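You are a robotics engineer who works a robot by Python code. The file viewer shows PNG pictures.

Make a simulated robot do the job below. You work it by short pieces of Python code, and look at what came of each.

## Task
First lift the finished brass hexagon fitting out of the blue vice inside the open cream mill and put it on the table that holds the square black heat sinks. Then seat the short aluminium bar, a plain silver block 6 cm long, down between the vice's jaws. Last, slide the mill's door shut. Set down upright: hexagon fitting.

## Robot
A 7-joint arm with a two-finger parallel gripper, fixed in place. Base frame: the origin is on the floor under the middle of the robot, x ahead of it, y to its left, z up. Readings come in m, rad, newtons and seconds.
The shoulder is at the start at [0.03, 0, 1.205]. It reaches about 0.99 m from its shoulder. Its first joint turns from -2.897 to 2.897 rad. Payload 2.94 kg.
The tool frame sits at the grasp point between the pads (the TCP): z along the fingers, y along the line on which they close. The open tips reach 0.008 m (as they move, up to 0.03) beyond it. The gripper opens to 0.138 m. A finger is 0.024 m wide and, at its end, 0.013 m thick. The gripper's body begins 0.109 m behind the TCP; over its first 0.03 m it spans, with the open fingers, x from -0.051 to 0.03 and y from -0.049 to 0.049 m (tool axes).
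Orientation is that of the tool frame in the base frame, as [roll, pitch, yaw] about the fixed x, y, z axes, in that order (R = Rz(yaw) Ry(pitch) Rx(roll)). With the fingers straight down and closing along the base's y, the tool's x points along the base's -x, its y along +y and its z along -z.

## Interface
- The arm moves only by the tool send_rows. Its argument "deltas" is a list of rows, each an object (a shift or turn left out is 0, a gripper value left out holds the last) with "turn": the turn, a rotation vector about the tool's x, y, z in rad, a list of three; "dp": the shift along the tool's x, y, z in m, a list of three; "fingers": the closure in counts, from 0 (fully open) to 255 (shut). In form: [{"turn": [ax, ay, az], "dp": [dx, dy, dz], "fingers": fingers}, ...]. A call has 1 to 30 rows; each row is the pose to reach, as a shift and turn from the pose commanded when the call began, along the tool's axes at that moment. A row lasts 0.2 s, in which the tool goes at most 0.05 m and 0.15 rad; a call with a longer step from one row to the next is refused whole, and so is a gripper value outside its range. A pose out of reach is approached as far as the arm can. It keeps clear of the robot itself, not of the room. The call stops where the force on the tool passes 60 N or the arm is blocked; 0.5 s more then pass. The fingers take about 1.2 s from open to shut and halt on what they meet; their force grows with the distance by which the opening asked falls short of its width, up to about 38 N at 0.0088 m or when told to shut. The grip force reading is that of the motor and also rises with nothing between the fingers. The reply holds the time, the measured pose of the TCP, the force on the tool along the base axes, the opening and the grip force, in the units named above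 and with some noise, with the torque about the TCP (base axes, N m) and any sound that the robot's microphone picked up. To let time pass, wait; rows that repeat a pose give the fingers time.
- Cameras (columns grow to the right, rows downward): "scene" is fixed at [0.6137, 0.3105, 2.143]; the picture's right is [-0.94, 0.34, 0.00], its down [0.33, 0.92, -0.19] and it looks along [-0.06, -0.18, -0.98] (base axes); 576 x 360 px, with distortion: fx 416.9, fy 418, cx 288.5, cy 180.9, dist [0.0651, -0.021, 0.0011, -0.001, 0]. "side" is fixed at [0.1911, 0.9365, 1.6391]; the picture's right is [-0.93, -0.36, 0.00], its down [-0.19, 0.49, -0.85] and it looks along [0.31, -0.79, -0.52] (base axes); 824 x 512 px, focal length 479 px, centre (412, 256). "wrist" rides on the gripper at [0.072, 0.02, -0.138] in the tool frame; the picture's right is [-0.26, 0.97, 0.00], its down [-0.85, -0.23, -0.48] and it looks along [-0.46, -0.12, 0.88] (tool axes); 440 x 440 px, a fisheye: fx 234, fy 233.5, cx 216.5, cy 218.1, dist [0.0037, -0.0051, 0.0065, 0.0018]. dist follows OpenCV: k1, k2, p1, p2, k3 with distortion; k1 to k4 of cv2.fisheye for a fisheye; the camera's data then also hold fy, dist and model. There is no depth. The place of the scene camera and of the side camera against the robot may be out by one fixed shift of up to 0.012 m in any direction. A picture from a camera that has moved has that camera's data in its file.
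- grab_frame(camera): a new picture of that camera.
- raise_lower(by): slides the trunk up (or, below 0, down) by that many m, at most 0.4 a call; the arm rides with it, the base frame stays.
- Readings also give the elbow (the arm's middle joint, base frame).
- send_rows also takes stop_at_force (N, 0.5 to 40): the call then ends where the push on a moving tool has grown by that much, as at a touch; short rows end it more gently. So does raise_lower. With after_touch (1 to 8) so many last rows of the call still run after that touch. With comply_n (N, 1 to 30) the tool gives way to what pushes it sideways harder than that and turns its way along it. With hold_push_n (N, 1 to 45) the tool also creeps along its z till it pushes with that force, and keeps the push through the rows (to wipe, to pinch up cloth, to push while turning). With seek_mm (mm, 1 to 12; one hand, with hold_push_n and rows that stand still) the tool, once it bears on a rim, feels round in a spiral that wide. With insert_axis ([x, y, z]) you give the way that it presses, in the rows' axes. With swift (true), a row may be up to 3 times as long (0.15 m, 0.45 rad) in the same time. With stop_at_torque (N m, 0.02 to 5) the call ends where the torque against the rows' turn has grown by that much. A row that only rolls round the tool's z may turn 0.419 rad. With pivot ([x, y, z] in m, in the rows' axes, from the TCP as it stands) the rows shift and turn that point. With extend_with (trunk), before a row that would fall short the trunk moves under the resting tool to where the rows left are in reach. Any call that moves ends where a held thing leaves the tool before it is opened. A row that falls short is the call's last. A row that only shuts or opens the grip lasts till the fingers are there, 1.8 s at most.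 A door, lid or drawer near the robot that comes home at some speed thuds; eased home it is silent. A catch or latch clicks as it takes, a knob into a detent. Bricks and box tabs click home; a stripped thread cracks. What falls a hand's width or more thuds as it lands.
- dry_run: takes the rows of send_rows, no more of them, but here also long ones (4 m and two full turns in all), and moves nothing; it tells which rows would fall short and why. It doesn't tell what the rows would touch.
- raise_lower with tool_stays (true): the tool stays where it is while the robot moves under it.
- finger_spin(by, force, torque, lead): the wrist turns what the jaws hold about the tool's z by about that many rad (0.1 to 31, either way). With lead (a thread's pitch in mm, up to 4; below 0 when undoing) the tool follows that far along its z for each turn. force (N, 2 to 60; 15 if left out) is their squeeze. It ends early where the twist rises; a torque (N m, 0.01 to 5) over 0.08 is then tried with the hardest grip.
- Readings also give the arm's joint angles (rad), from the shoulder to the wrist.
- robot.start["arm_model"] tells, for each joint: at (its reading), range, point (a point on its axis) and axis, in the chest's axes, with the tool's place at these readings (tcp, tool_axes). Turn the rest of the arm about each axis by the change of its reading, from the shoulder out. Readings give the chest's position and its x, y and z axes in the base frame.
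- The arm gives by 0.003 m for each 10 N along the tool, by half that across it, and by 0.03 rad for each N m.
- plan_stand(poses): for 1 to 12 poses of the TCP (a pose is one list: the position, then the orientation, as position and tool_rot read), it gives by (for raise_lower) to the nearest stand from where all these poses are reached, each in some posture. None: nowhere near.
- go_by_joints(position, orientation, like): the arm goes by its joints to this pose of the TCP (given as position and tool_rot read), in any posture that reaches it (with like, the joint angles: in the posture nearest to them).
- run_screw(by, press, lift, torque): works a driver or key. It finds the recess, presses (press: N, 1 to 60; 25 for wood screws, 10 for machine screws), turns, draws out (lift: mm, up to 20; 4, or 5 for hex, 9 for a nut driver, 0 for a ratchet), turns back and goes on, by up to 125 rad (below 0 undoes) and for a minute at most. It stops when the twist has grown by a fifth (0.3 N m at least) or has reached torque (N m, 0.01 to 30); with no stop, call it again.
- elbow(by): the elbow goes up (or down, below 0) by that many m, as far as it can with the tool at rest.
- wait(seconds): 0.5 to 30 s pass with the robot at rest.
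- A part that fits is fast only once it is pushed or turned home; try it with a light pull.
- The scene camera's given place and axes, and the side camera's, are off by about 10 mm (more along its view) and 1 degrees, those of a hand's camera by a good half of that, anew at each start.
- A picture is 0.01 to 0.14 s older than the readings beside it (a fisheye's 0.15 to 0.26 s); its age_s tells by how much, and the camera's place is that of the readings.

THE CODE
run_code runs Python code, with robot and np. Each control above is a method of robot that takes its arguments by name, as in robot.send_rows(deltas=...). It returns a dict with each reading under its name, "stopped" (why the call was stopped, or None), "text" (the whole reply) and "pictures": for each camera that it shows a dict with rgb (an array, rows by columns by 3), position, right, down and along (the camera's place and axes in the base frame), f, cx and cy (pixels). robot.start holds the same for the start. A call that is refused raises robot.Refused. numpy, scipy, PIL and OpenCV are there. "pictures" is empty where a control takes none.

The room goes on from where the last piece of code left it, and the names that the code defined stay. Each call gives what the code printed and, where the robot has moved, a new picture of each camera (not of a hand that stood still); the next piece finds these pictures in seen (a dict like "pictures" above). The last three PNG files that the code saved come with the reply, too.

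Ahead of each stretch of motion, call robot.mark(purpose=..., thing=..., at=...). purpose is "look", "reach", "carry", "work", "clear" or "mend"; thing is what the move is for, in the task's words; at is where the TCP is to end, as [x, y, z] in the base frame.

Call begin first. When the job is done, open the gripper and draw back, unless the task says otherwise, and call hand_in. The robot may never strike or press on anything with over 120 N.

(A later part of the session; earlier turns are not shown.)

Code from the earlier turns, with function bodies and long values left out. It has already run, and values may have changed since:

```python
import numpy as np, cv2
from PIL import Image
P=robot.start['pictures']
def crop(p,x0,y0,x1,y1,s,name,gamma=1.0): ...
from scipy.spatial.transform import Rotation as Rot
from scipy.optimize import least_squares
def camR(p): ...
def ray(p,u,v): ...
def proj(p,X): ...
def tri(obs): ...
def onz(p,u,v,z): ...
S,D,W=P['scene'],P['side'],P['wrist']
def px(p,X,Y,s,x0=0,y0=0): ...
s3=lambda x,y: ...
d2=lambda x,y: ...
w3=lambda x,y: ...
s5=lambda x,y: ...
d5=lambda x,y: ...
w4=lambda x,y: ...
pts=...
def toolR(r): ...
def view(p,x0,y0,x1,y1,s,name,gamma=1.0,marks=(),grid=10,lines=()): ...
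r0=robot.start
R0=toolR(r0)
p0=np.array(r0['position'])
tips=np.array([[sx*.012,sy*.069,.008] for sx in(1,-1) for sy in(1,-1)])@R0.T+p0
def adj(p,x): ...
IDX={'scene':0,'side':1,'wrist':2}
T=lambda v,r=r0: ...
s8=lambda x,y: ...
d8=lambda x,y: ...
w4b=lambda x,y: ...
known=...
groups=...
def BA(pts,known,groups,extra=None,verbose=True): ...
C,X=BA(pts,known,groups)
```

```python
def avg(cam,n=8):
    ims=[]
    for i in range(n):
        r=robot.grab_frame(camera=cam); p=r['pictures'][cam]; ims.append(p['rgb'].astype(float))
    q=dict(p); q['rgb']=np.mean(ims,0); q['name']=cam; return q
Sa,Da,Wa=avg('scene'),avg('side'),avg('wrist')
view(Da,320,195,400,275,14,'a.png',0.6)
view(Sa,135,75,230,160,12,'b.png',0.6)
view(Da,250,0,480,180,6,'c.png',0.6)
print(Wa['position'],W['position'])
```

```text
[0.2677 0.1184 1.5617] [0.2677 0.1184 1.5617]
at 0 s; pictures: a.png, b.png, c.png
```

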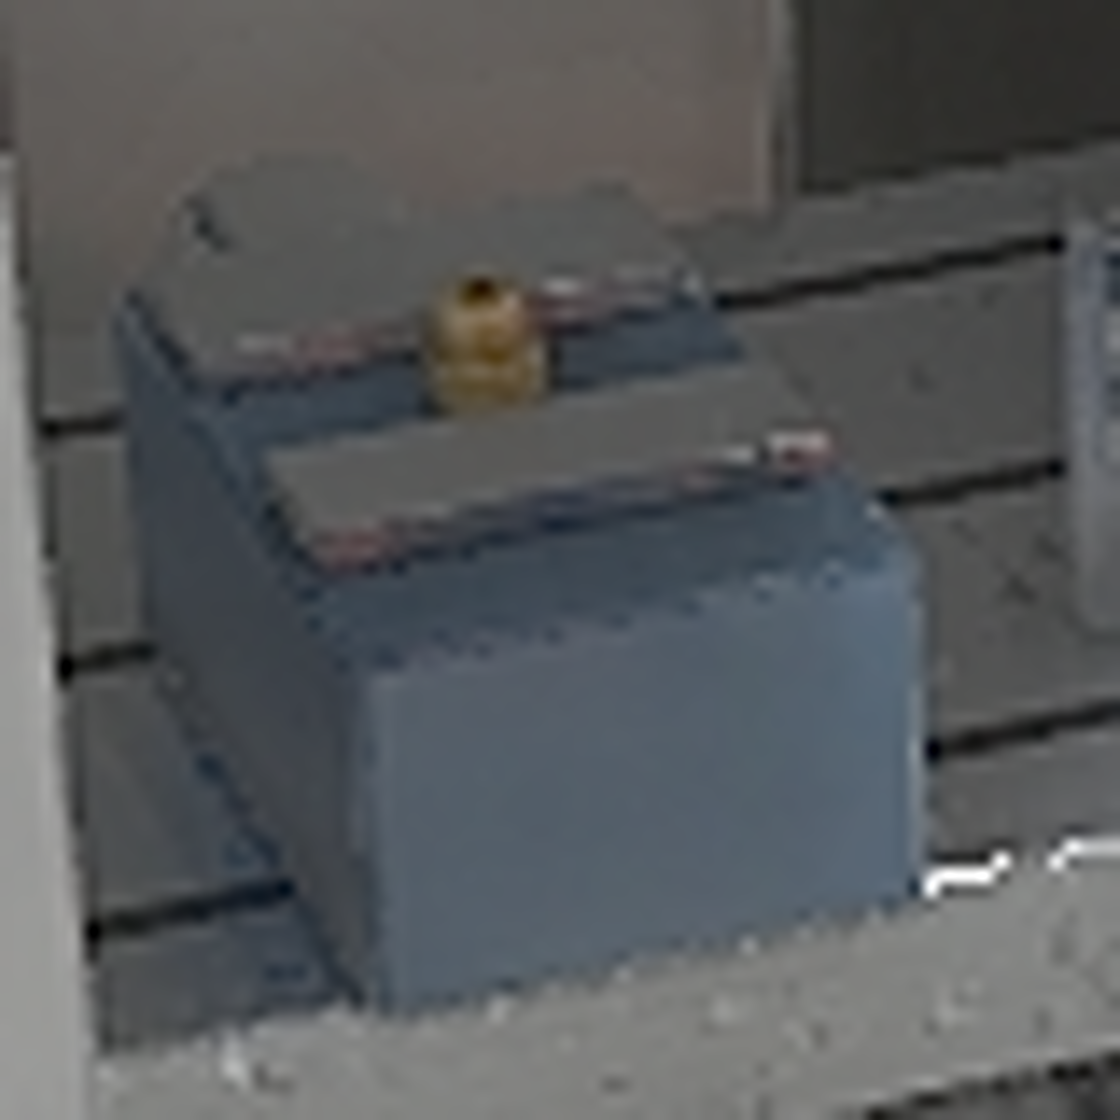

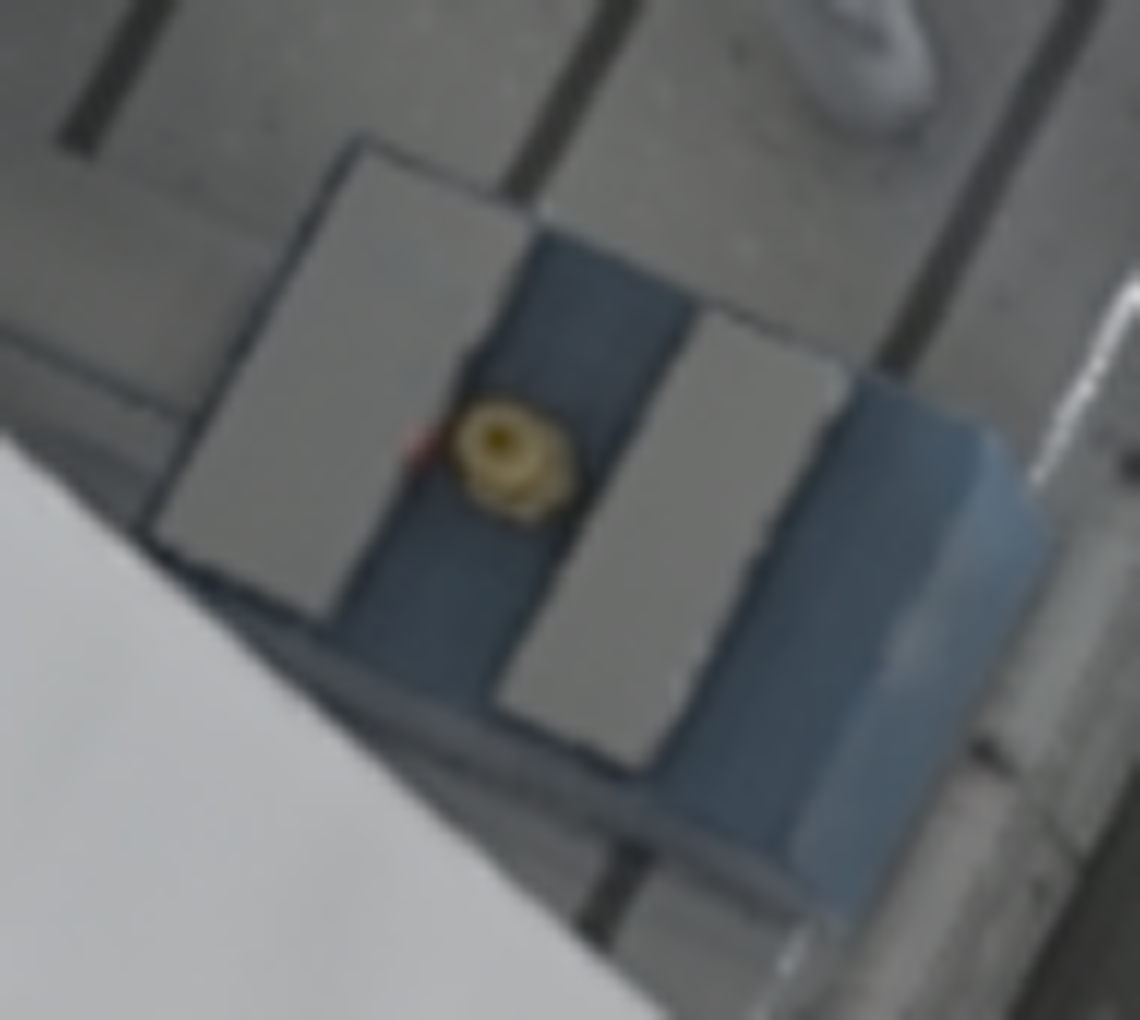

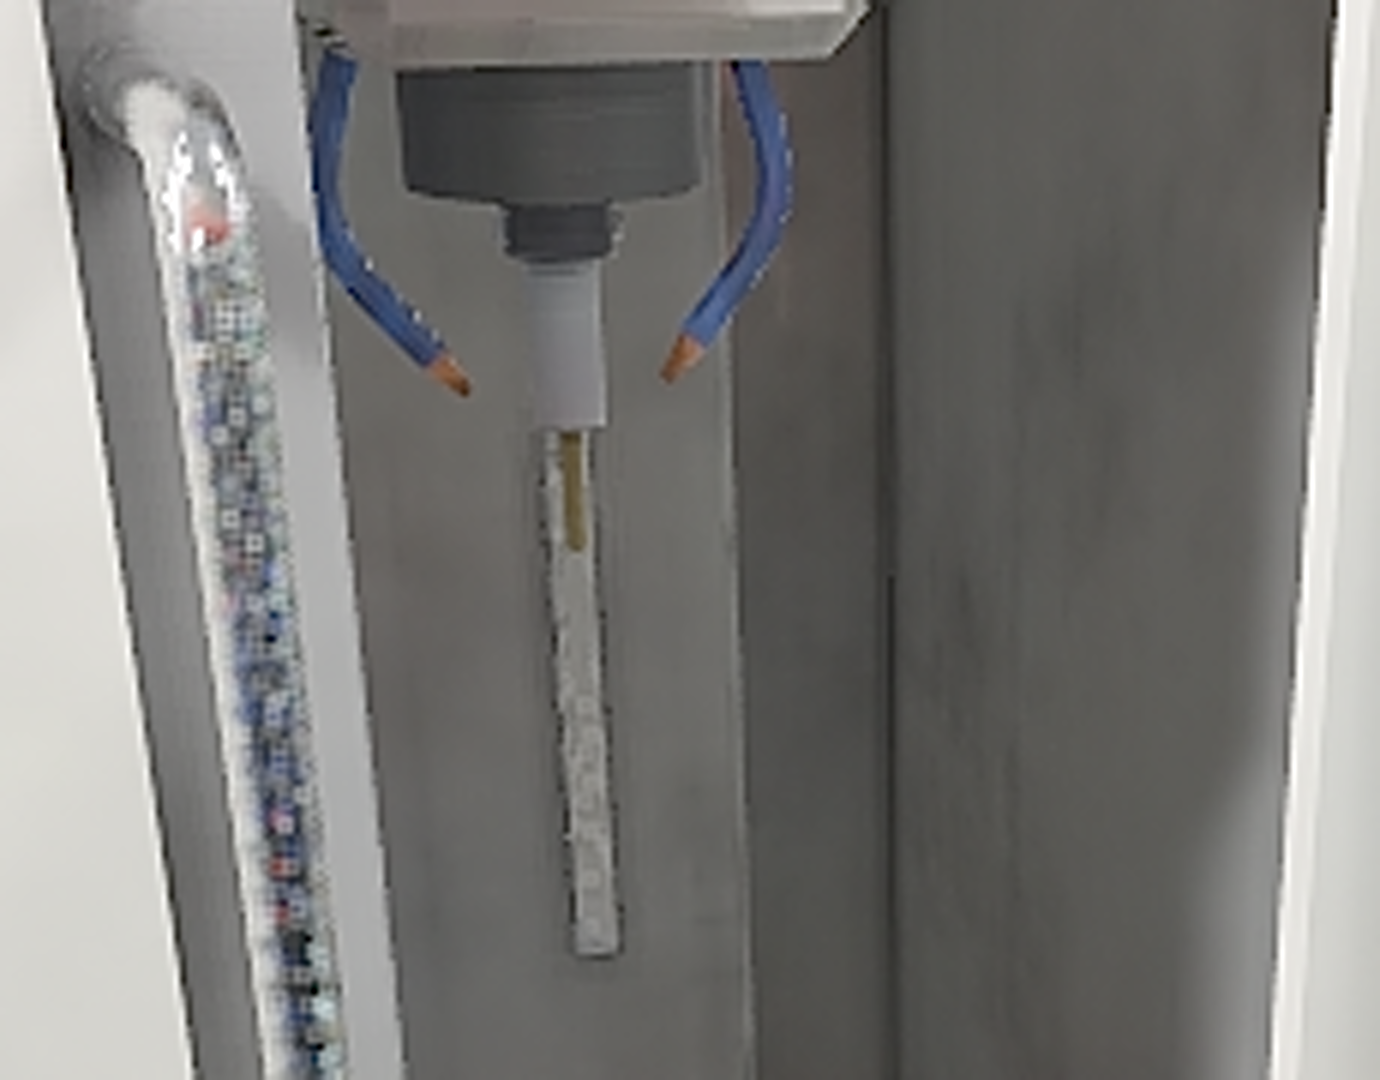

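```python
ea=np.array([1,-1,0])/2**.5; eb=np.array([1,1,0])/2**.5; ez=np.array([0,0,1.]); MM=np.stack([ea,eb,ez],1)
toM=lambda X:np.array(X)@MM
frM=lambda m:np.array(m)@MM.T
def cal(p): return adj(p,C[IDX[p['name']]])
def triM(o): 
    Xx,r=tri([(cal(p),u,v) for p,u,v in o]); return toM(Xx),r
def onM(o,ax,val):
    p,u,v=o; oo,d=ray(cal(p),u,v); oo=toM(oo);d=toM(d); return oo+d*(val-oo[ax])/d[ax]
for k in X: print(k,toM(X[k]))
d14=lambda x,y:px(D,x,y,14,320,195); s12=lambda x,y:px(S,x,y,12,135,75); d6=lambda x,y:px(D,x,y,6,250,0)
print('fit top',triM([d14(479,292),s12(497,438)]))
print('bed corner',triM([d14(365,665),s12(783,858)]))
print('jawF',triM([d14(263,457),s12(495,700)]),triM([d14(765,357),s12(703,305)]),triM([d14(835,440),s12(855,378)]),triM([d14(312,547),s12(642,770)]))
print('jawR',triM([d14(200,365),s12(325,615)]),triM([d14(695,275),s12(538,215)]))
print('tool',triM([d6(577,550),s5(48,180)]))
print('door edge bot',triM([s5(628,935),d5(165,805)]),onM(d5(165,805),2,.85),onM(s5(628,935),2,.85),onM(w4(685,540),2,.85))
print('sill outer',onM(d5(783,672),2,.85),onM(s5(890,478),2,.85),onM(d5(35,872),2,.85),onM(s5(668,1008),2,.85))
print('handle top root',triM([d6(125,100),s3(535,578)]))
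print('handle bot',triM([d2(636,640),w3(868,692)]))
for a in(.29,.30,.31,.32,.33):
    print(a,[onM(o,0,a) for o in(d6(225,300),d6(305,1000),d5(75,600),s3(690,655),s3(770,692),w3(900,760),w3(940,850))])
```

```text
fit_top [0.6676 0.45   1.0129]
tab_c1 [0.2915 0.3071 0.8606]
tab_c2 [-0.143   0.3047  0.8605]
tab_c3 [0.292  0.8884 0.8605]
sill_in [0.3934 0.2672 0.8504]
bar_a [0.1568 0.2987 0.8869]
bar_b [0.1195 0.3004 0.8869]
bar_c [0.122  0.3596 0.887 ]
bar_d [0.1599 0.3587 0.887 ]
hs00 [0.1091 0.4208 0.883 ]
hs01 [0.022 0.42  0.883]
hs02 [-0.0662  0.4219  0.8829]
hs10 [0.1114 0.5095 0.8829]
hs11 [0.023  0.5082 0.8829]
hs12 [-0.0649  0.5091  0.8828]
hs20 [0.1099 0.5958 0.8829]
hs21 [0.0223 0.5942 0.8829]
hs22 [-0.064   0.5978  0.8828]
hs30 [0.1104 0.6813 0.8828]
hs31 [0.0214 0.6829 0.8828]
hs40 [0.1084 0.7714 0.8828]
hs41 [0.0184 0.7719 0.8827]
jawF_b [0.606  0.3969 0.9986]
jawF_c [0.6064 0.5048 0.9987]
jawF_d [0.6447 0.505  0.9988]
jawR_b [0.6906 0.3963 0.9987]
jawR_c [0.6906 0.5045 0.9988]
mt_corner [0.5831 0.2054 0.9066]
mt_corner2 [0.8897 0.2087 0.9065]
panel_bl [0.3481 0.1973 1.0584]
fit top (array([0.6687, 0.4507, 1.0153]), [0.0001, 0.0001])
bed corner (array([0.5692, 0.5073, 0.9929]), [0.0007, 0.0007])
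jawF (array([0.6453, 0.5044, 1.    ]), [0.0003, 0.0003]) (array([0.6462, 0.3977, 1.0003]), [0.0002, 0.0002]) (array([0.6054, 0.3977, 1.001 ]), [0.0004, 0.0004]) (array([0.607 , 0.5049, 0.9991]), [0.0005, 0.0005])
jawR (array([0.6911, 0.504 , 0.9988]), [0.0002, 0.0002]) (array([0.693 , 0.3955, 0.9972]), [0.0008, 0.0008])
tool (array([0.6687, 0.4501, 1.3587]), [0.0001, 0.0001])
door edge bot (array([0.3955, 0.6016, 0.8533]), [0.0012, 0.0012]) [0.3996 0.602  0.85  ] [0.3957 0.6003 0.85  ] [0.4028 0.5926 0.85  ]
sill outer [0.3739 0.2677 0.85  ] [0.3762 0.2633 0.85  ] [0.3766 0.6726 0.85  ] [0.3529 0.6299 0.85  ]
handle top root (array([0.3975, 0.6497, 1.5541]), [0.0012, 0.0012])
handle bot (array([0.3079, 0.6526, 0.9714]), [0.0025, 0.0025])
0.29 [array([0.29  , 0.6492, 1.5167]), array([0.29  , 0.6507, 1.3267]), array([0.29  , 0.6528, 1.0616]), array([0.29  , 0.6483, 1.7106]), array([0.29  , 0.6489, 1.3437]), array([0.29  , 0.6158, 1.1351]), array([0.29  , 0.6132, 1.2414])]
0.3 [array([0.3   , 0.6474, 1.5152]), array([0.3   , 0.649 , 1.3229]), array([0.3   , 0.651 , 1.0546]), array([0.3   , 0.6486, 1.6459]), array([0.3   , 0.6494, 1.225 ]), array([0.3   , 0.6341, 1.1122]), array([0.3   , 0.6314, 1.2241])]
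0.31 [array([0.31  , 0.6456, 1.5138]), array([0.31  , 0.6472, 1.3191]), array([0.31  , 0.6493, 1.0475]), array([0.31  , 0.649 , 1.5812]), array([0.31  , 0.6498, 1.1063]), array([0.31  , 0.6524, 1.0893]), array([0.31  , 0.6495, 1.2069])]
0.32 [array([0.32  , 0.6438, 1.5123]), array([0.32  , 0.6454, 1.3153]), array([0.32  , 0.6475, 1.0404]), array([0.32  , 0.6493, 1.5165]), array([0.32  , 0.6502, 0.9876]), array([0.32  , 0.6707, 1.0664]), array([0.32  , 0.6677, 1.1897])]
0.33 [array([0.33  , 0.642 , 1.5109]), array([0.33  , 0.6437, 1.3115]), array([0.33  , 0.6458, 1.0333]), array([0.33  , 0.6497, 1.4518]), array([0.33  , 0.6507, 0.8689]), array([0.33  , 0.689 , 1.0435]), array([0.33  , 0.6858, 1.1725])]
at 0 s; pictures: none, as the robot has not moved
```

```python
AM=robot.start['arm_model']; q0=np.array(AM['at']); QR=np.array(AM['range']); AP=np.array(AM['point']); AX=np.array(AM['axis']); AX/=np.linalg.norm(AX,axis=1)[:,None]
def fk(q,chest=np.array([0.0009,0.0004,1.2049])):
    R=np.eye(3);t=np.zeros(3);ps=[];ax=[]
    for i in range(7):
        ps.append(R@AP[i]+t+chest); ax.append(R@AX[i])
        Ri=Rot.from_rotvec(AX[i]*(q[i]-q0[i])).as_matrix()
        t=t+R@(AP[i]-Ri@AP[i]); R=R@Ri
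    return R@np.array(AM['tcp'])+t+chest, R@np.array(AM['tool_axes']).T, np.array(ps), np.array(ax)
print(fk(q0))
def Rm(tilt,yaw=0):
    """tool leaning: fingers point down and into the mill by tilt deg; yaw turns about vertical (deg, + = ccw)"""
    t=np.radians(tilt); z=np.sin(t)*ea-np.cos(t)*ez; y=eb; x=np.cross(y,z)
    return Rot.from_euler('z',yaw,degrees=True).as_matrix()@np.stack([x,y,z],1)
def row(pc,Rc,p,R,f=None):
    d={'dp':(Rc.T@(p-pc)).tolist(),'turn':Rot.from_matrix(Rc.T@R).as_rotvec().tolist()}
    if f is not None: d['fingers']=int(f)
    return d
for tilt in(20,30,40):
    r=robot.dry_run(deltas=[row(p0,R0,frM([.35,.45,1.15]),Rm(tilt)),row(p0,R0,frM([.667,.45,1.08]),Rm(tilt)),row(p0,R0,frM([.667,.45,1.01]),Rm(tilt))])
    print(tilt,r)
```

```text
(array([0.3405, 0.0993, 1.4231]), array([[-1.    ,  0.    ,  0.0001],
       [ 0.    ,  1.    , -0.0001],
       [-0.0001, -0.0001, -1.    ]]), array([[ 0.0309,  0.0004,  1.0649],
       [ 0.0309,  0.0004,  1.2049],
       [ 0.021 , -0.0044,  1.3123],
       [ 0.0301, -0.0046,  1.5665],
       [ 0.1235,  0.0264,  1.63  ],
       [ 0.3405,  0.0993,  1.6951],
       [ 0.3405,  0.0993,  1.6251]]), array([[ 0.    ,  0.    , -1.    ],
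       [-0.4343,  0.9008,  0.    ],
       [-0.0917, -0.0442,  0.9948],
       [-0.3221,  0.9466,  0.0124],
       [ 0.9117,  0.3066,  0.2735],
       [-0.3187,  0.9478, -0.0001],
       [ 0.0001, -0.0001, -1.    ]]))
20 {'stopped': None, 'text': 'every row is in reach', 'every row is in reach': '', 'pictures': {}}
30 {'stopped': None, 'text': 'every row is in reach', 'every row is in reach': '', 'pictures': {}}
40 {'stopped': None, 'text': 'every row is in reach', 'every row is in reach': '', 'pictures': {}}
at 0 s; pictures: scene, wrist, side
```

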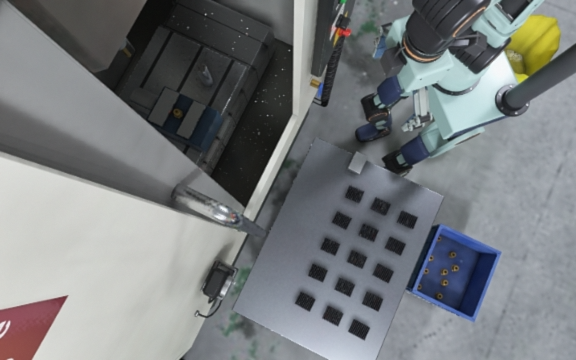

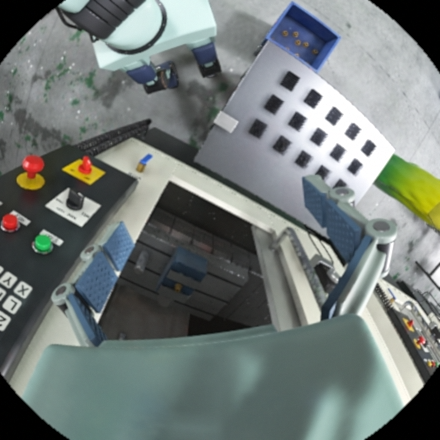

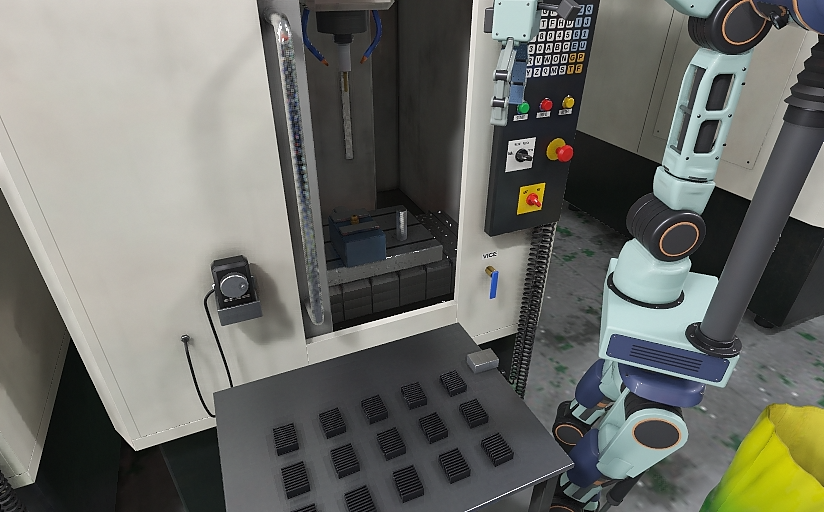

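```python
def Rm(tilt,yaw=0,flip=True):
    t=np.radians(tilt); z=np.sin(t)*ea-np.cos(t)*ez; y=-eb if flip else eb; x=np.cross(y,z)
    return Rot.from_euler('z',yaw,degrees=True).as_matrix()@np.stack([x,y,z],1)
BOX={'wallR':([.372,-.1,0],[.42,.267,2.0]),'panel':([.305,.0,1.055],[.372,.2,1.8]),'buttons':([.265,.03,1.1],[.31,.17,1.36]),
'valve':([.325,.14,.88],[.372,.2,1.02]),'door':([.395,.601,.85],[.42,1.1,2]),'wallL':([.372,.675,0],[.395,1.3,2]),'handle':([.296,.634,.95],[.395,.664,1.57]),
'sill':([.372,.2,0],[.395,.7,.85]),'tool':([.655,.437,1.355],[.681,.463,1.5]),'nozz':([.58,.34,1.39],[.75,.56,1.9]),'table':([-.143,.305,.8],[.292,.89,.861]),
'sinks':([-.09,.398,.86],[.135,.8,.884]),'vice':([.569,.39,.9],[.8,.51,1.0]),'mtab':([.583,.2,.7],[.89,.7,.907]),'cyl':([.64,.28,.9],[.69,.33,1.01]),'top':([.372,.2,1.75],[.42,.7,2])}
def spheres(q,chest=np.array([0.0009,0.0004,1.2049]),w=.138):
    p,R,J,A=fk(q,chest); s=[]
    for t in np.linspace(0,1,6): s.append((J[1]+(J[3]-J[1])*t,.06,'upper'))
    for k in(-1,1): s.append((J[3]+k*.025*A[3],.068,'elbow'))
    for t in np.linspace(0,1,8): s.append((J[4]+(J[5]-J[4])*t,.052,'fore'))
    s.append(((J[3]+J[4])/2,.06,'fore'))
    for k in(-1,1): s.append((J[5]+k*.02*A[5],.058,'wrist'))
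    for z in(-.22,-.19): s.append((p+R@[0,0,z],.052,'hand'))
    for z in(-.16,-.13):
        for y in(-.025,.025):
            for x in(-.025,.005): s.append((p+R@[x,y,z],.032,'hand'))
    s.append((p+R@[.078,.022,-.15],.028,'cam'))
    for k in(-1,1):
        s.append((p+R@[0,k*(w/2+.018),-.045],.018,'fing')); s.append((p+R@[0,k*(w/2+.012),-.02],.016,'fing'))
    return s
def clear(q,chest=np.array([0.0009,0.0004,1.2049]),w=.138,skip=(),n=1):
    out={}
    for c,r,nm in spheres(q,chest,w):
        m=toM(c)
        for k,(lo,hi) in BOX.items():
            if k in skip or (nm,k) in skip: continue
            d=np.linalg.norm(np.maximum(np.maximum(np.array(lo)-m,m-np.array(hi)),0))-r
            out[(nm,k)]=min(out.get((nm,k),9),d)
    return [(k,round(float(v),3)) for k,v in sorted(out.items(),key=lambda t:t[1])[:n]]
def swivel(q):
    p,R,J,A=fk(q); u=J[5]-J[1];u/=np.linalg.norm(u); up=ez-u*(u@ez);up/=np.linalg.norm(up); left=np.cross(up,u); e=J[3]-J[1]
    return np.degrees(np.arctan2(e@left,e@up))
def ik(p,R,qs,sw=None,chest=np.array([0.0009,0.0004,1.2049])):
    def f(q):
        pp,RR,J,A=fk(q,chest); r=[(pp-p)*10,Rot.from_matrix(RR@R.T).as_rotvec()*3,(q-qs)*.003]
        if sw is not None: r.append([np.radians(swivel(q)-sw)])
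        return np.concatenate(r)
    s=least_squares(f,np.clip(qs,QR[:,0]+1e-3,QR[:,1]-1e-3),bounds=(QR[:,0],QR[:,1])); pp,RR,_,_=fk(s.x,chest)
    return s.x,np.linalg.norm(pp-p)
print(swivel(q0),clear(q0,n=3))
qs=np.array([0,.8,0,1,0,.5,-1.5])
for tilt in(35,45,55):
    for sw in(0,20,40,60):
        q,e=ik(frM([.668,.45,1.015]),Rm(tilt),qs,sw); print(tilt,sw,q.round(2),round(e,4),toM(fk(q)[2][3]),clear(q,w=.05,n=3,skip=[('fing','vice')]))
```

```text
-1.2834634952392598 [(('fing', 'panel'), 0.07), (('wrist', 'panel'), 0.097), (('fing', 'buttons'), 0.108)]
35 0 [ 0.07  1.01  0.    1.03 -0.62  0.71 -2.03] 0.0 [0.2654 0.2348 1.3665] [(('elbow', 'panel'), -0.04), (('elbow', 'buttons'), -0.022), (('upper', 'panel'), -0.007)]
35 20 [-0.13  1.05 -0.41  1.03 -0.11  0.65 -2.29] 0.0 [0.2331 0.2725 1.3577] [(('elbow', 'panel'), 0.011), (('elbow', 'buttons'), 0.018), (('upper', 'buttons'), 0.031)]
35 40 [-0.28  1.14 -0.78  1.03  0.41  0.68 -2.57] 0.0 [0.2054 0.3062 1.3326] [(('elbow', 'panel'), 0.059), (('elbow', 'buttons'), 0.062), (('upper', 'buttons'), 0.065)]
35 60 [-0.39  1.28 -1.13  1.03  0.87  0.78 -2.78] 0.0 [0.1855 0.3319 1.2941] [(('fing', 'cyl'), 0.07), (('hand', 'vice'), 0.075), (('fore', 'wallR'), 0.09)]
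45 0 [ 0.03  0.97 -0.    1.2  -1.04  0.6  -1.6 ] 0.0 [0.2523 0.2395 1.379 ] [(('elbow', 'panel'), -0.027), (('elbow', 'buttons'), -0.013), (('upper', 'buttons'), 0.004)]
45 20 [-0.2   1.01 -0.41  1.2  -0.5   0.46 -1.89] 0.0 [0.2118 0.2826 1.3686] [(('elbow', 'panel'), 0.033), (('elbow', 'buttons'), 0.036), (('upper', 'buttons'), 0.05)]
45 40 [-0.38  1.12 -0.79  1.2   0.2   0.43 -2.35] 0.0 [0.1762 0.3205 1.3385] [(('hand', 'vice'), 0.058), (('fing', 'cyl'), 0.067), (('wrist', 'door'), 0.086)]
45 60 [-0.5   1.28 -1.13  1.2   0.83  0.53 -2.73] 0.0 [0.1499 0.3487 1.2926] [(('hand', 'vice'), 0.058), (('fing', 'cyl'), 0.067), (('wrist', 'door'), 0.084)]
55 0 [-0.    0.98 -0.    1.32 -1.49  0.62 -1.14] 0.0 [0.245  0.2479 1.3778] [(('elbow', 'panel'), -0.016), (('elbow', 'buttons'), -0.005), (('upper', 'buttons'), 0.012)]
55 20 [-0.25  1.02 -0.41  1.32 -1.12  0.41 -1.26] 0.0 [0.1983 0.2932 1.3663] [(('hand', 'vice'), 0.04), (('elbow', 'panel'), 0.05), (('elbow', 'buttons'), 0.051)]
55 40 [-0.45  1.14 -0.78  1.32 -0.39  0.26 -1.74] 0.0 [0.1563 0.3322 1.3333] [(('hand', 'vice'), 0.04), (('fing', 'cyl'), 0.065), (('wrist', 'door'), 0.09)]
55 60 [-0.58  1.31 -1.11  1.32  0.66  0.29 -2.53] 0.0 [0.1241 0.3601 1.2827] [(('hand', 'vice'), 0.04), (('fing', 'cyl'), 0.065), (('wrist', 'door'), 0.078)]
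at 0 s; pictures: none, as the robot has not moved
```

```python
def jac(q,chest=np.array([0.0009,0.0004,1.2049])):
    p,R,J,A=fk(q,chest); return np.vstack([np.cross(A,p-J).T,A.T]),p,R
def track(q,p,R,chest=np.array([0.0009,0.0004,1.2049]),n=25):
    from scipy.spatial.transform import Slerp
    p0_,R0_,_,_=fk(q,chest); rv=Rot.from_matrix(R@R0_.T).as_rotvec(); out=[]
    for t in np.linspace(0,1,n+1)[1:]:
        pt=p0_+(p-p0_)*t; Rt=Rot.from_rotvec(rv*t).as_matrix()@R0_
        for it in range(4):
            Jm,pp,RR=jac(q,chest); e=np.r_[pt-pp,Rot.from_matrix(Rt@RR.T).as_rotvec()]
            q=q+Jm.T@np.linalg.solve(Jm@Jm.T+1e-6*np.eye(6),e)
        out.append(q)
    return out
route=[('in',[.60,.45,1.09],45),('fit',[.668,.45,1.015],45),('up',[.66,.45,1.07],45),('out',[.30,.43,1.05],45),('place',[.22,.40,.885],45),('bar',[.14,.33,.885],45),('out',[.30,.43,1.05],45),('fit',[.668,.45,1.015],45),('out',[.25,.45,1.15],60),('pre',[.22,.65,1.2],80),('h',[.311,.65,1.2],80),('shut',[.311,.31,1.2],80)]
for flip in(True,False):
  for sw in (45,):
    q,e=ik(frM([.42,.45,1.15]),Rm(45,0,flip),np.array([-.5,.5,-.8,1.8,0,.3,-2.3 if flip else .8]),sw); print('flip',flip,q.round(2),e,clear(q))
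    for nm,m,t in route:
        tr=track(q,frM(m),Rm(t,0,flip)); q=tr[-1]
        print(nm,q.round(2),round(swivel(q)),min([clear(x,w=.07,skip=[('fing','vice'),('fing','table'),('fing','handle')])[0] for x in tr[::3]+[q]],key=lambda t:t[1]))
```

```text
flip True [-1.21  0.79 -1.26  1.8   0.17  0.56 -2.22] 2.998241608968665e-07 [(('fing', 'door'), 0.046)]
in [-0.61  0.95 -0.95  1.43  0.26  0.47 -2.41] 42 (('wrist', 'door'), 0.078)
fit [-0.4   1.15 -0.85  1.2   0.31  0.44 -2.42] 43 (('hand', 'vice'), 0.058)
up [-0.43  1.05 -0.87  1.22  0.29  0.5  -2.45] 42 (('fing', 'cyl'), 0.06)
out [-1.53  0.95 -1.26  2.08  0.3   0.44 -2.04] 51 (('wrist', 'door'), 0.081)
place [-1.61  1.24 -0.95  2.15  0.51  0.27 -1.81] 54 (('hand', 'sinks'), 0.043)
bar [-1.91  1.22 -0.92  2.34  0.58  0.31 -1.68] 53 (('fing', 'sinks'), 0.003)
out [-1.53  0.95 -1.26  2.08  0.29  0.44 -2.04] 51 (('fing', 'sinks'), 0.012)
fit [-0.4   1.14 -0.83  1.2   0.28  0.43 -2.4 ] 42 (('hand', 'vice'), 0.058)
out [-1.82  1.16 -1.53  2.02  0.23  0.66 -1.92] 69 (('fing', 'cyl'), 0.061)
pre [-1.46  1.49 -1.57  1.15  0.14  1.11 -1.69] 88 (('fing', 'wallL'), 0.15)
h [-1.33  1.48 -1.56  1.17  0.15  0.96 -1.72] 87 (('fing', 'wallL'), 0.065)
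shut [-1.94  1.38 -1.66  2.49  0.12  0.25 -1.84] 81 (('fing', 'panel'), 0.048)
flip False [-1.21  0.79 -1.26  1.8   0.17  0.56  0.92] 3.018247160807467e-07 [(('fing', 'door'), 0.046)]
in [-0.61  0.95 -0.95  1.43  0.26  0.47  0.73] 42 (('wrist', 'door'), 0.078)
fit [-0.4   1.15 -0.85  1.2   0.31  0.44  0.72] 43 (('fing', 'cyl'), 0.059)
up [-0.43  1.05 -0.87  1.22  0.29  0.5   0.69] 42 (('fing', 'cyl'), 0.06)
out [-1.53  0.95 -1.26  2.08  0.3   0.44  1.1 ] 51 (('wrist', 'door'), 0.081)
place [-1.61  1.24 -0.95  2.15  0.51  0.27  1.33] 54 (('cam', 'sinks'), 0.024)
bar [-1.91  1.22 -0.92  2.34  0.58  0.31  1.47] 53 (('fing', 'sinks'), 0.003)
out [-1.53  0.95 -1.26  2.08  0.29  0.44  1.1 ] 51 (('fing', 'sinks'), 0.012)
fit [-0.4   1.14 -0.83  1.2   0.28  0.43  0.74] 42 (('fing', 'cyl'), 0.059)
out [-1.82  1.16 -1.53  2.02  0.23  0.66  1.22] 69 (('fing', 'cyl'), 0.061)
pre [-1.46  1.49 -1.57  1.15  0.14  1.11  1.45] 88 (('fing', 'wallL'), 0.15)
h [-1.33  1.48 -1.56  1.17  0.15  0.96  1.42] 87 (('fing', 'wallL'), 0.065)
shut [-1.94  1.38 -1.66  2.49  0.12  0.25  1.3 ] 81 (('fing', 'panel'), 0.048)
at 0 s; pictures: none, as the robot has not moved
```

```python
print('pole base',frM(triM([s3(1537,303),d2(1428,680)])[0]))
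print([ (z,onM(s3(1700,185),2,z)@MM.T) for z in(1.1,1.2,1.3,1.4)])
o,d=ray(cal(D),*d2(1610,220)[1:]); print([o+d*t for t in(.8,.9,1.0,1.1)])
for m in([.36,.44,1.17],[.33,.44,1.18]):
    q1,e=ik(frM(m),Rm(45),np.array([-1.2,.8,-1.2,1.8,0,.5,-2.2]),42); print(q1.round(3),e)
    for t in np.linspace(0,1,9):
        q=q0+(q1-q0)*t; p,R,J,A=fk(q); print(round(t,2),toM(p),J[3],clear(q,n=2))
    for nm,m,t in route[:2]:
        tr=track(q,frM(m),Rm(t)); q=tr[-1]
        print(nm,q.round(2),round(swivel(q)),min([clear(x,w=.07,skip=[('fing','vice')])[0] for x in tr[::3]+[q]],key=lambda t:t[1]))
```

```text
pole base [-0.0713  0.1352  1.0677]
[(1.1, array([-0.2213,  0.0889,  1.1   ])), (1.2, array([-0.1418,  0.109 ,  1.2   ])), (1.3, array([-0.0622,  0.1291,  1.3   ])), (1.4, array([0.0173, 0.1492, 1.4   ]))]
[array([-0.0453,  0.1818,  1.4777]), array([-0.0752,  0.0883,  1.4581]), array([-0.1051, -0.0051,  1.4386]), array([-0.135 , -0.0985,  1.419 ])]
[-1.425  0.705 -1.338  1.896  0.003  0.623 -2.048] 1.596935886329462e-07
0.0 [0.1706 0.311  1.4231] [ 0.0301 -0.0046  1.5665] [(('fing', 'panel'), 0.07), (('wrist', 'panel'), 0.097)]
0.12 [0.2001 0.352  1.3669] [0.0632 0.0102 1.565 ] [(('fing', 'wallR'), 0.087), (('fing', 'panel'), 0.095)]
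0.25 [0.2247 0.3838 1.3084] [0.0913 0.0322 1.56  ] [(('fing', 'wallR'), 0.099), (('fore', 'panel'), 0.123)]
0.38 [0.2471 0.4059 1.2527] [0.1129 0.0602 1.552 ] [(('fing', 'wallR'), 0.132), (('cam', 'panel'), 0.137)]
0.5 [0.2694 0.4191 1.2047] [0.127  0.0926 1.5411] [(('cam', 'wallR'), 0.125), (('cam', 'panel'), 0.134)]
0.62 [0.2929 0.4258 1.1692] [0.1327 0.1278 1.5277] [(('cam', 'wallR'), 0.111), (('fing', 'door'), 0.112)]
0.75 [0.3175 0.4295 1.1501] [0.1299 0.164  1.5119] [(('fing', 'door'), 0.091), (('cam', 'wallR'), 0.107)]
0.88 [0.3411 0.4333 1.1499] [0.1184 0.1994 1.4939] [(('fing', 'door'), 0.081), (('fing', 'wallR'), 0.096)]
1.0 [0.36 0.44 1.17] [0.0986 0.2323 1.474 ] [(('fing', 'door'), 0.078), (('fing', 'wallR'), 0.079)]
in [-0.58  0.92 -0.88  1.43  0.14  0.46 -2.32] 38 (('wrist', 'door'), 0.079)
fit [-0.38  1.12 -0.78  1.2   0.18  0.43 -2.34] 39 (('hand', 'vice'), 0.058)
[-1.531  0.689 -1.383  1.914 -0.031  0.675 -1.992] 2.2907530783321986e-07
0.0 [0.1706 0.311  1.4231] [ 0.0301 -0.0046  1.5665] [(('fing', 'panel'), 0.07), (('wrist', 'panel'), 0.097)]
0.12 [0.1975 0.3505 1.3668] [0.0626 0.01   1.565 ] [(('fing', 'wallR'), 0.089), (('fing', 'panel'), 0.095)]
0.25 [0.2189 0.3812 1.3088] [0.0895 0.0325 1.5603] [(('fing', 'wallR'), 0.101), (('fore', 'panel'), 0.127)]
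0.38 [0.2376 0.4024 1.2539] [0.1093 0.0613 1.5527] [(('fing', 'wallR'), 0.133), (('cam', 'panel'), 0.142)]
0.5 [0.2561 0.4152 1.2073] [0.1207 0.0946 1.5423] [(('cam', 'wallR'), 0.137), (('cam', 'panel'), 0.14)]
0.62 [0.2758 0.4223 1.1736] [0.1229 0.1304 1.5296] [(('fing', 'door'), 0.121), (('cam', 'wallR'), 0.125)]
0.75 [0.2963 0.4268 1.1565] [0.1157 0.1667 1.5146] [(('fing', 'door'), 0.103), (('fing', 'handle'), 0.115)]
0.88 [0.3156 0.432  1.1583] [0.0992 0.2014 1.4977] [(('fing', 'door'), 0.097), (('fing', 'handle'), 0.098)]
1.0 [0.33 0.44 1.18] [0.0738 0.2325 1.4789] [(('fing', 'handle'), 0.089), (('fing', 'wallR'), 0.092)]
in [-0.57  0.92 -0.87  1.43  0.12  0.46 -2.31] 38 (('wrist', 'door'), 0.08)
fit [-0.37  1.12 -0.77  1.2   0.16  0.43 -2.32] 39 (('hand', 'vice'), 0.058)
at 0 s; pictures: none, as the robot has not moved
```

```python
def eul(R): return Rot.from_matrix(R).as_euler('xyz').tolist()
LOG=[]
def rep(r):
    global last
    last=r; LOG.append(r)
    q=np.array(r['joint angles']); ch=np.array(r['chest position'])
    Rr=MM.T@toolR(r); z=Rr[:,2]
    print('stop',r['stopped'],'| M',toM(r['position']),'tilt',round(np.degrees(np.arctan2(z[0],-z[2])),1),'y',Rr[:,1],'| F(M)',toM(r['contact_force']).round(1),'w',r['grip_width'],'gf',r['gripper_force'])
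    print(' q',q,'sw',round(swivel(q)),'chest',ch,'elbowM',toM(r['elbow']),clear(q,ch,w=r['grip_width'],n=3))
    extra=[l for l in r['text'].split('\n') if l.split(':')[0] not in('t','position','tool_rot','contact_force','wrist_torque','grip_width','gripper_force','joint angles','elbow','trunk travel left (down, up)','chest position','chest axes')]
    if extra: print(' ',extra)
pc=frM([.36,.44,1.17]); Rc=Rm(45)
q1,e=ik(pc,Rc,np.array([-1.4,.7,-1.3,1.9,0,.6,-2.0]),46)
robot.mark(purpose='reach',thing='brass hexagon fitting',at=frM([.668,.45,1.015]).tolist())
r=robot.go_by_joints(position=pc.tolist(),orientation=eul(Rc),like=q1.tolist()); rep(r); print(q1)
```

```text
stop None | M [0.3605 0.4395 1.1698] tilt 45.0 y [ 0.0045 -1.     -0.0011] | F(M) [ 0.8 -1.   0.1] w 0.1381 gf 0.0
 q [-1.422  0.712 -1.344  1.892  0.026  0.623 -2.068] sw 43 chest [0.0009 0.0002 1.2051] elbowM [-0.0931  0.2331  1.4711] [(('fing', 'door'), 0.077), (('fing', 'wallR'), 0.078), (('fing', 'handle'), 0.088)]
[-1.4421  0.7597 -1.3923  1.8957  0.1227  0.6264 -2.146 ]
at 3 s; pictures: scene, wrist, side
```

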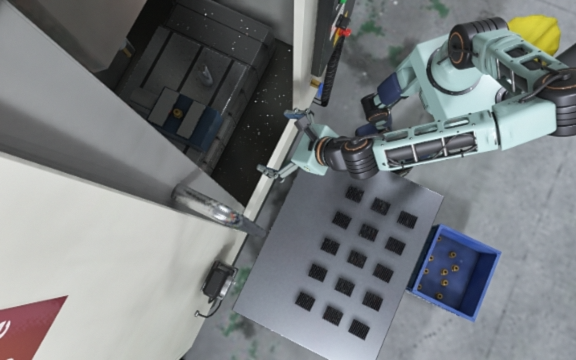

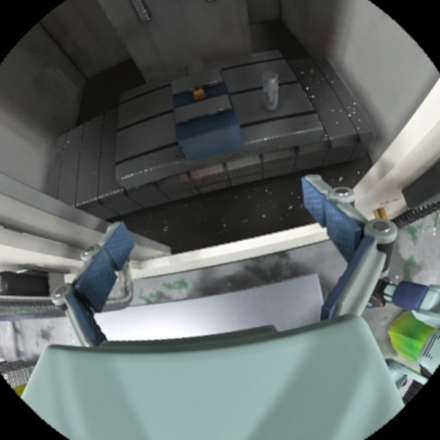

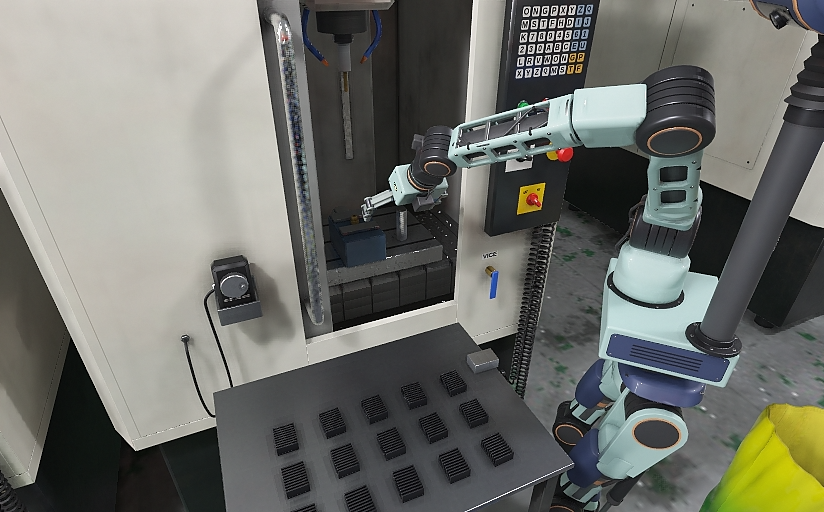

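```python
def keep():
    out={}
    for c,p in seen.items():
        q=dict(p); q['name']=c; out[c]=q
    return out
V1=keep(); r1=last
from scipy.interpolate import CubicSpline
def path(wps,step=.04,rstep=.12,f=None,fspan=(0,1),ease=True,nmin=2,smooth=True):
    """wps: list of (pos base, R); smooth path from commanded pose; returns poses"""
    Ps=np.array([pc]+[w[0] for w in wps]); RV=np.array([np.zeros(3)]+[Rot.from_matrix(Rc.T@w[1]).as_rotvec() for w in wps])
    Y=np.hstack([Ps/step,RV/rstep]); seg=np.maximum(np.linalg.norm(np.diff(Y[:,:3],axis=0),axis=1),np.linalg.norm(np.diff(Y[:,3:],axis=0),axis=1))+1e-9
    s=np.r_[0,np.cumsum(seg)]; ss=np.linspace(0,s[-1],400); Z=np.stack([np.interp(ss,s,Y[:,i]) for i in range(6)],1)
    if smooth and len(wps)>1:
        k=max(1,min(int(400*min(0.9,0.6*seg.min())/s[-1]),100))
        pad=np.vstack([2*Z[0]-Z[k:0:-1],Z,2*Z[-1]-Z[-2:-k-2:-1]]); ker=np.ones(2*k+1)/(2*k+1)
        Z=np.stack([np.convolve(pad[:,i],ker,'valid') for i in range(6)],1)
    n=max(nmin,int(np.ceil(s[-1]))+(2 if ease else 0)); v=np.ones(n)
    if ease and n>=4: v[0]=.4;v[1]=.8;v[-1]=.3;v[-2]=.7
    t=np.cumsum(v)/v.sum(); out=[]
    for ti in t:
        z=np.array([np.interp(ti*s[-1],ss,Z[:,i]) for i in range(6)]); out.append((z[:3]*step,Rc@Rot.from_rotvec(z[3:]*rstep).as_matrix()))
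    return out
fcur=0
def mkrows(poses,f=None,fspan=(0,1)):
    rows=[];n=len(poses)
    for i,(p,R) in enumerate(poses):
        ff=None
        if f is not None:
            t=np.clip(((i+1)/n-fspan[0])/(fspan[1]-fspan[0]),0,1); ff=round(fcur+(f-fcur)*t)
        rows.append(row(pc,Rc,p,R,ff))
    return rows
def sim(poses,w=.07,skip=()):
    q=np.array(last['joint angles']); ch=np.array(last['chest position']); worst=[]
    for p,R in poses:
        q=track(q,p,R,ch,n=3)[-1]; worst+=clear(q,ch,w=w,skip=skip)
    print('sim end q',q.round(2),'sw',round(swivel(q)),'worst',min(worst,key=lambda t:t[1]),'n',len(poses))
def go(poses,f=None,fspan=(0,1),**kw):
    global pc,Rc,fcur
    r=robot.send_rows(deltas=mkrows(poses,f,fspan),**kw)
    if r['stopped'] is None: pc,Rc=poses[-1]
    else: pc,Rc=np.array(r['position']),toolR(r)
    if f is not None: fcur=f
    rep(r); return r
ps=path([(frM([.575,.45,1.10]),Rm(45))]); sim(ps)
r=go(ps,f=150)
```

```text
sim end q [-0.66  0.89 -0.93  1.5   0.14  0.46 -2.31] sw 39 worst (('wrist', 'door'), 0.081) n 8
stop None | M [0.5733 0.4516 1.1008] tilt 44.9 y [ 0.001  -1.      0.0004] | F(M) [ 0.3 -0.1 -0.5] w 0.0568 gf 0.4
 q [-0.667  0.897 -0.939  1.492  0.164  0.469 -2.327] sw 40 chest [ 0.0004 -0.0003  1.2053] elbowM [0.0842 0.3099 1.4128] [(('wrist', 'door'), 0.08), (('hand', 'door'), 0.095), (('fore', 'door'), 0.098)]
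  ["joints allow a turn about the tool's z of: [5.934, -1.396]"]
at 5 s; pictures: scene, wrist, side
```

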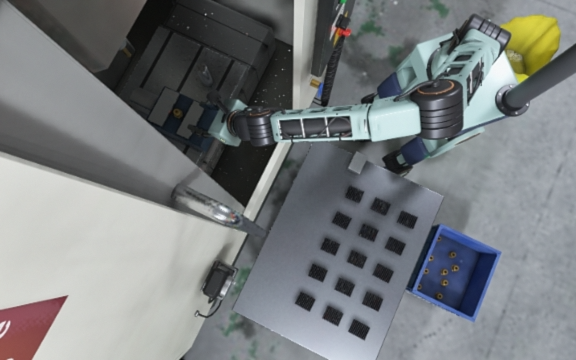

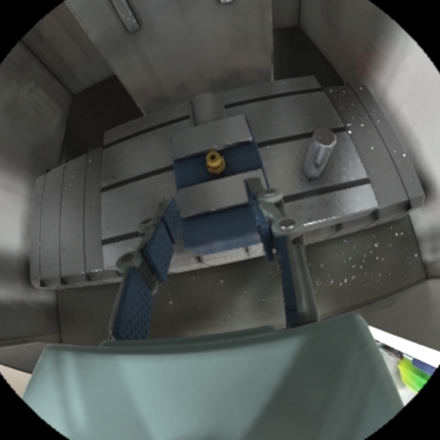

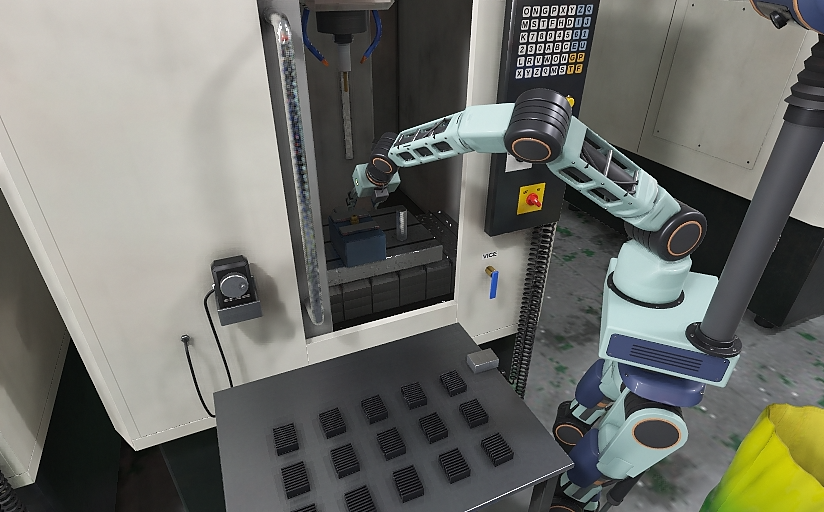

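```python
W2=avg('wrist',6); r2=robot.grab_frame(camera='wrist'); print(r2['position'],r2['tool_rot'],W2['position'])
W1=V1['wrist']
def boxlines(p,lo,hi):
    L=[]
    for z in {lo[2],hi[2]}:
        c=[[lo[0],lo[1],z],[hi[0],lo[1],z],[hi[0],hi[1],z],[lo[0],hi[1],z],[lo[0],lo[1],z]]
        pp=np.vstack([np.linspace(c[i],c[i+1],8) for i in range(4)]); L.append(proj(cal(p),frM(pp)))
    return L
def jaws(p): return boxlines(p,[.606,.397,.9995],[.6455,.505,.9995])+boxlines(p,[.691,.397,.9995],[.741,.505,.9995])
view(W2,155,105,295,265,8,'a.png',0.7)
view(W2,155,105,295,265,8,'b.png',0.7,marks=proj(cal(W2),frM([[.6685,.4505,1.015]])),lines=jaws(W2))
view(W1,105,40,335,200,6,'c.png',0.6,marks=proj(cal(W1),frM([[.6685,.4505,1.015]])),lines=jaws(W1))
```

```text
Traceback (most recent call last):
  File "code14", line 2, in <module>
    W2=avg('wrist',6); r2=robot.grab_frame(camera='wrist'); print(r2['position'],r2['tool_rot'],W2['position'])
                                                                  ~~^^^^^^^^^^^^
KeyError: 'position'
at 5 s; pictures: none, as the robot has not moved
```

```python
print(r2.keys(),W2['position'],seen['wrist']['position'])
r2=last
def tcp_from_cam(p):
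    Rct=camR(W).T@R0   # tool axes in cam
    off=R0.T@(np.array(W['position'])-p0)
    R=camR(p)@Rct; return np.array(p['position'])-R@off,R
print(toM(tcp_from_cam(W2)[0]), R0.T@(np.array(W['position'])-p0))
W1=V1['wrist']
def boxlines(p,lo,hi):
    L=[]
    for z in {lo[2],hi[2]}:
        c=[[lo[0],lo[1],z],[hi[0],lo[1],z],[hi[0],hi[1],z],[lo[0],hi[1],z],[lo[0],lo[1],z]]
        pp=np.vstack([np.linspace(c[i],c[i+1],8) for i in range(4)]); L.append(proj(cal(p),frM(pp)))
    return L
def jaws(p): return boxlines(p,[.606,.397,.9995],[.6455,.505,.9995])+boxlines(p,[.691,.397,.9995],[.741,.505,.9995])
view(W2,155,105,295,265,8,'a.png',0.7)
view(W2,155,105,295,265,8,'b.png',0.7,marks=proj(cal(W2),frM([[.6685,.4505,1.015]])),lines=jaws(W2))
view(W1,105,40,335,200,6,'c.png',0.6,marks=proj(cal(W1),frM([[.6685,.4505,1.015]])),lines=jaws(W1))
```

```text
dict_keys(['stopped', 'text', 'taken', 'pictures']) [ 0.6784 -0.0673  1.2508] [ 0.6784 -0.0673  1.2508]
[0.5745 0.453  1.1011] [ 0.0727  0.0209 -0.1391]
at 5 s; pictures: a.png, b.png, c.png
```

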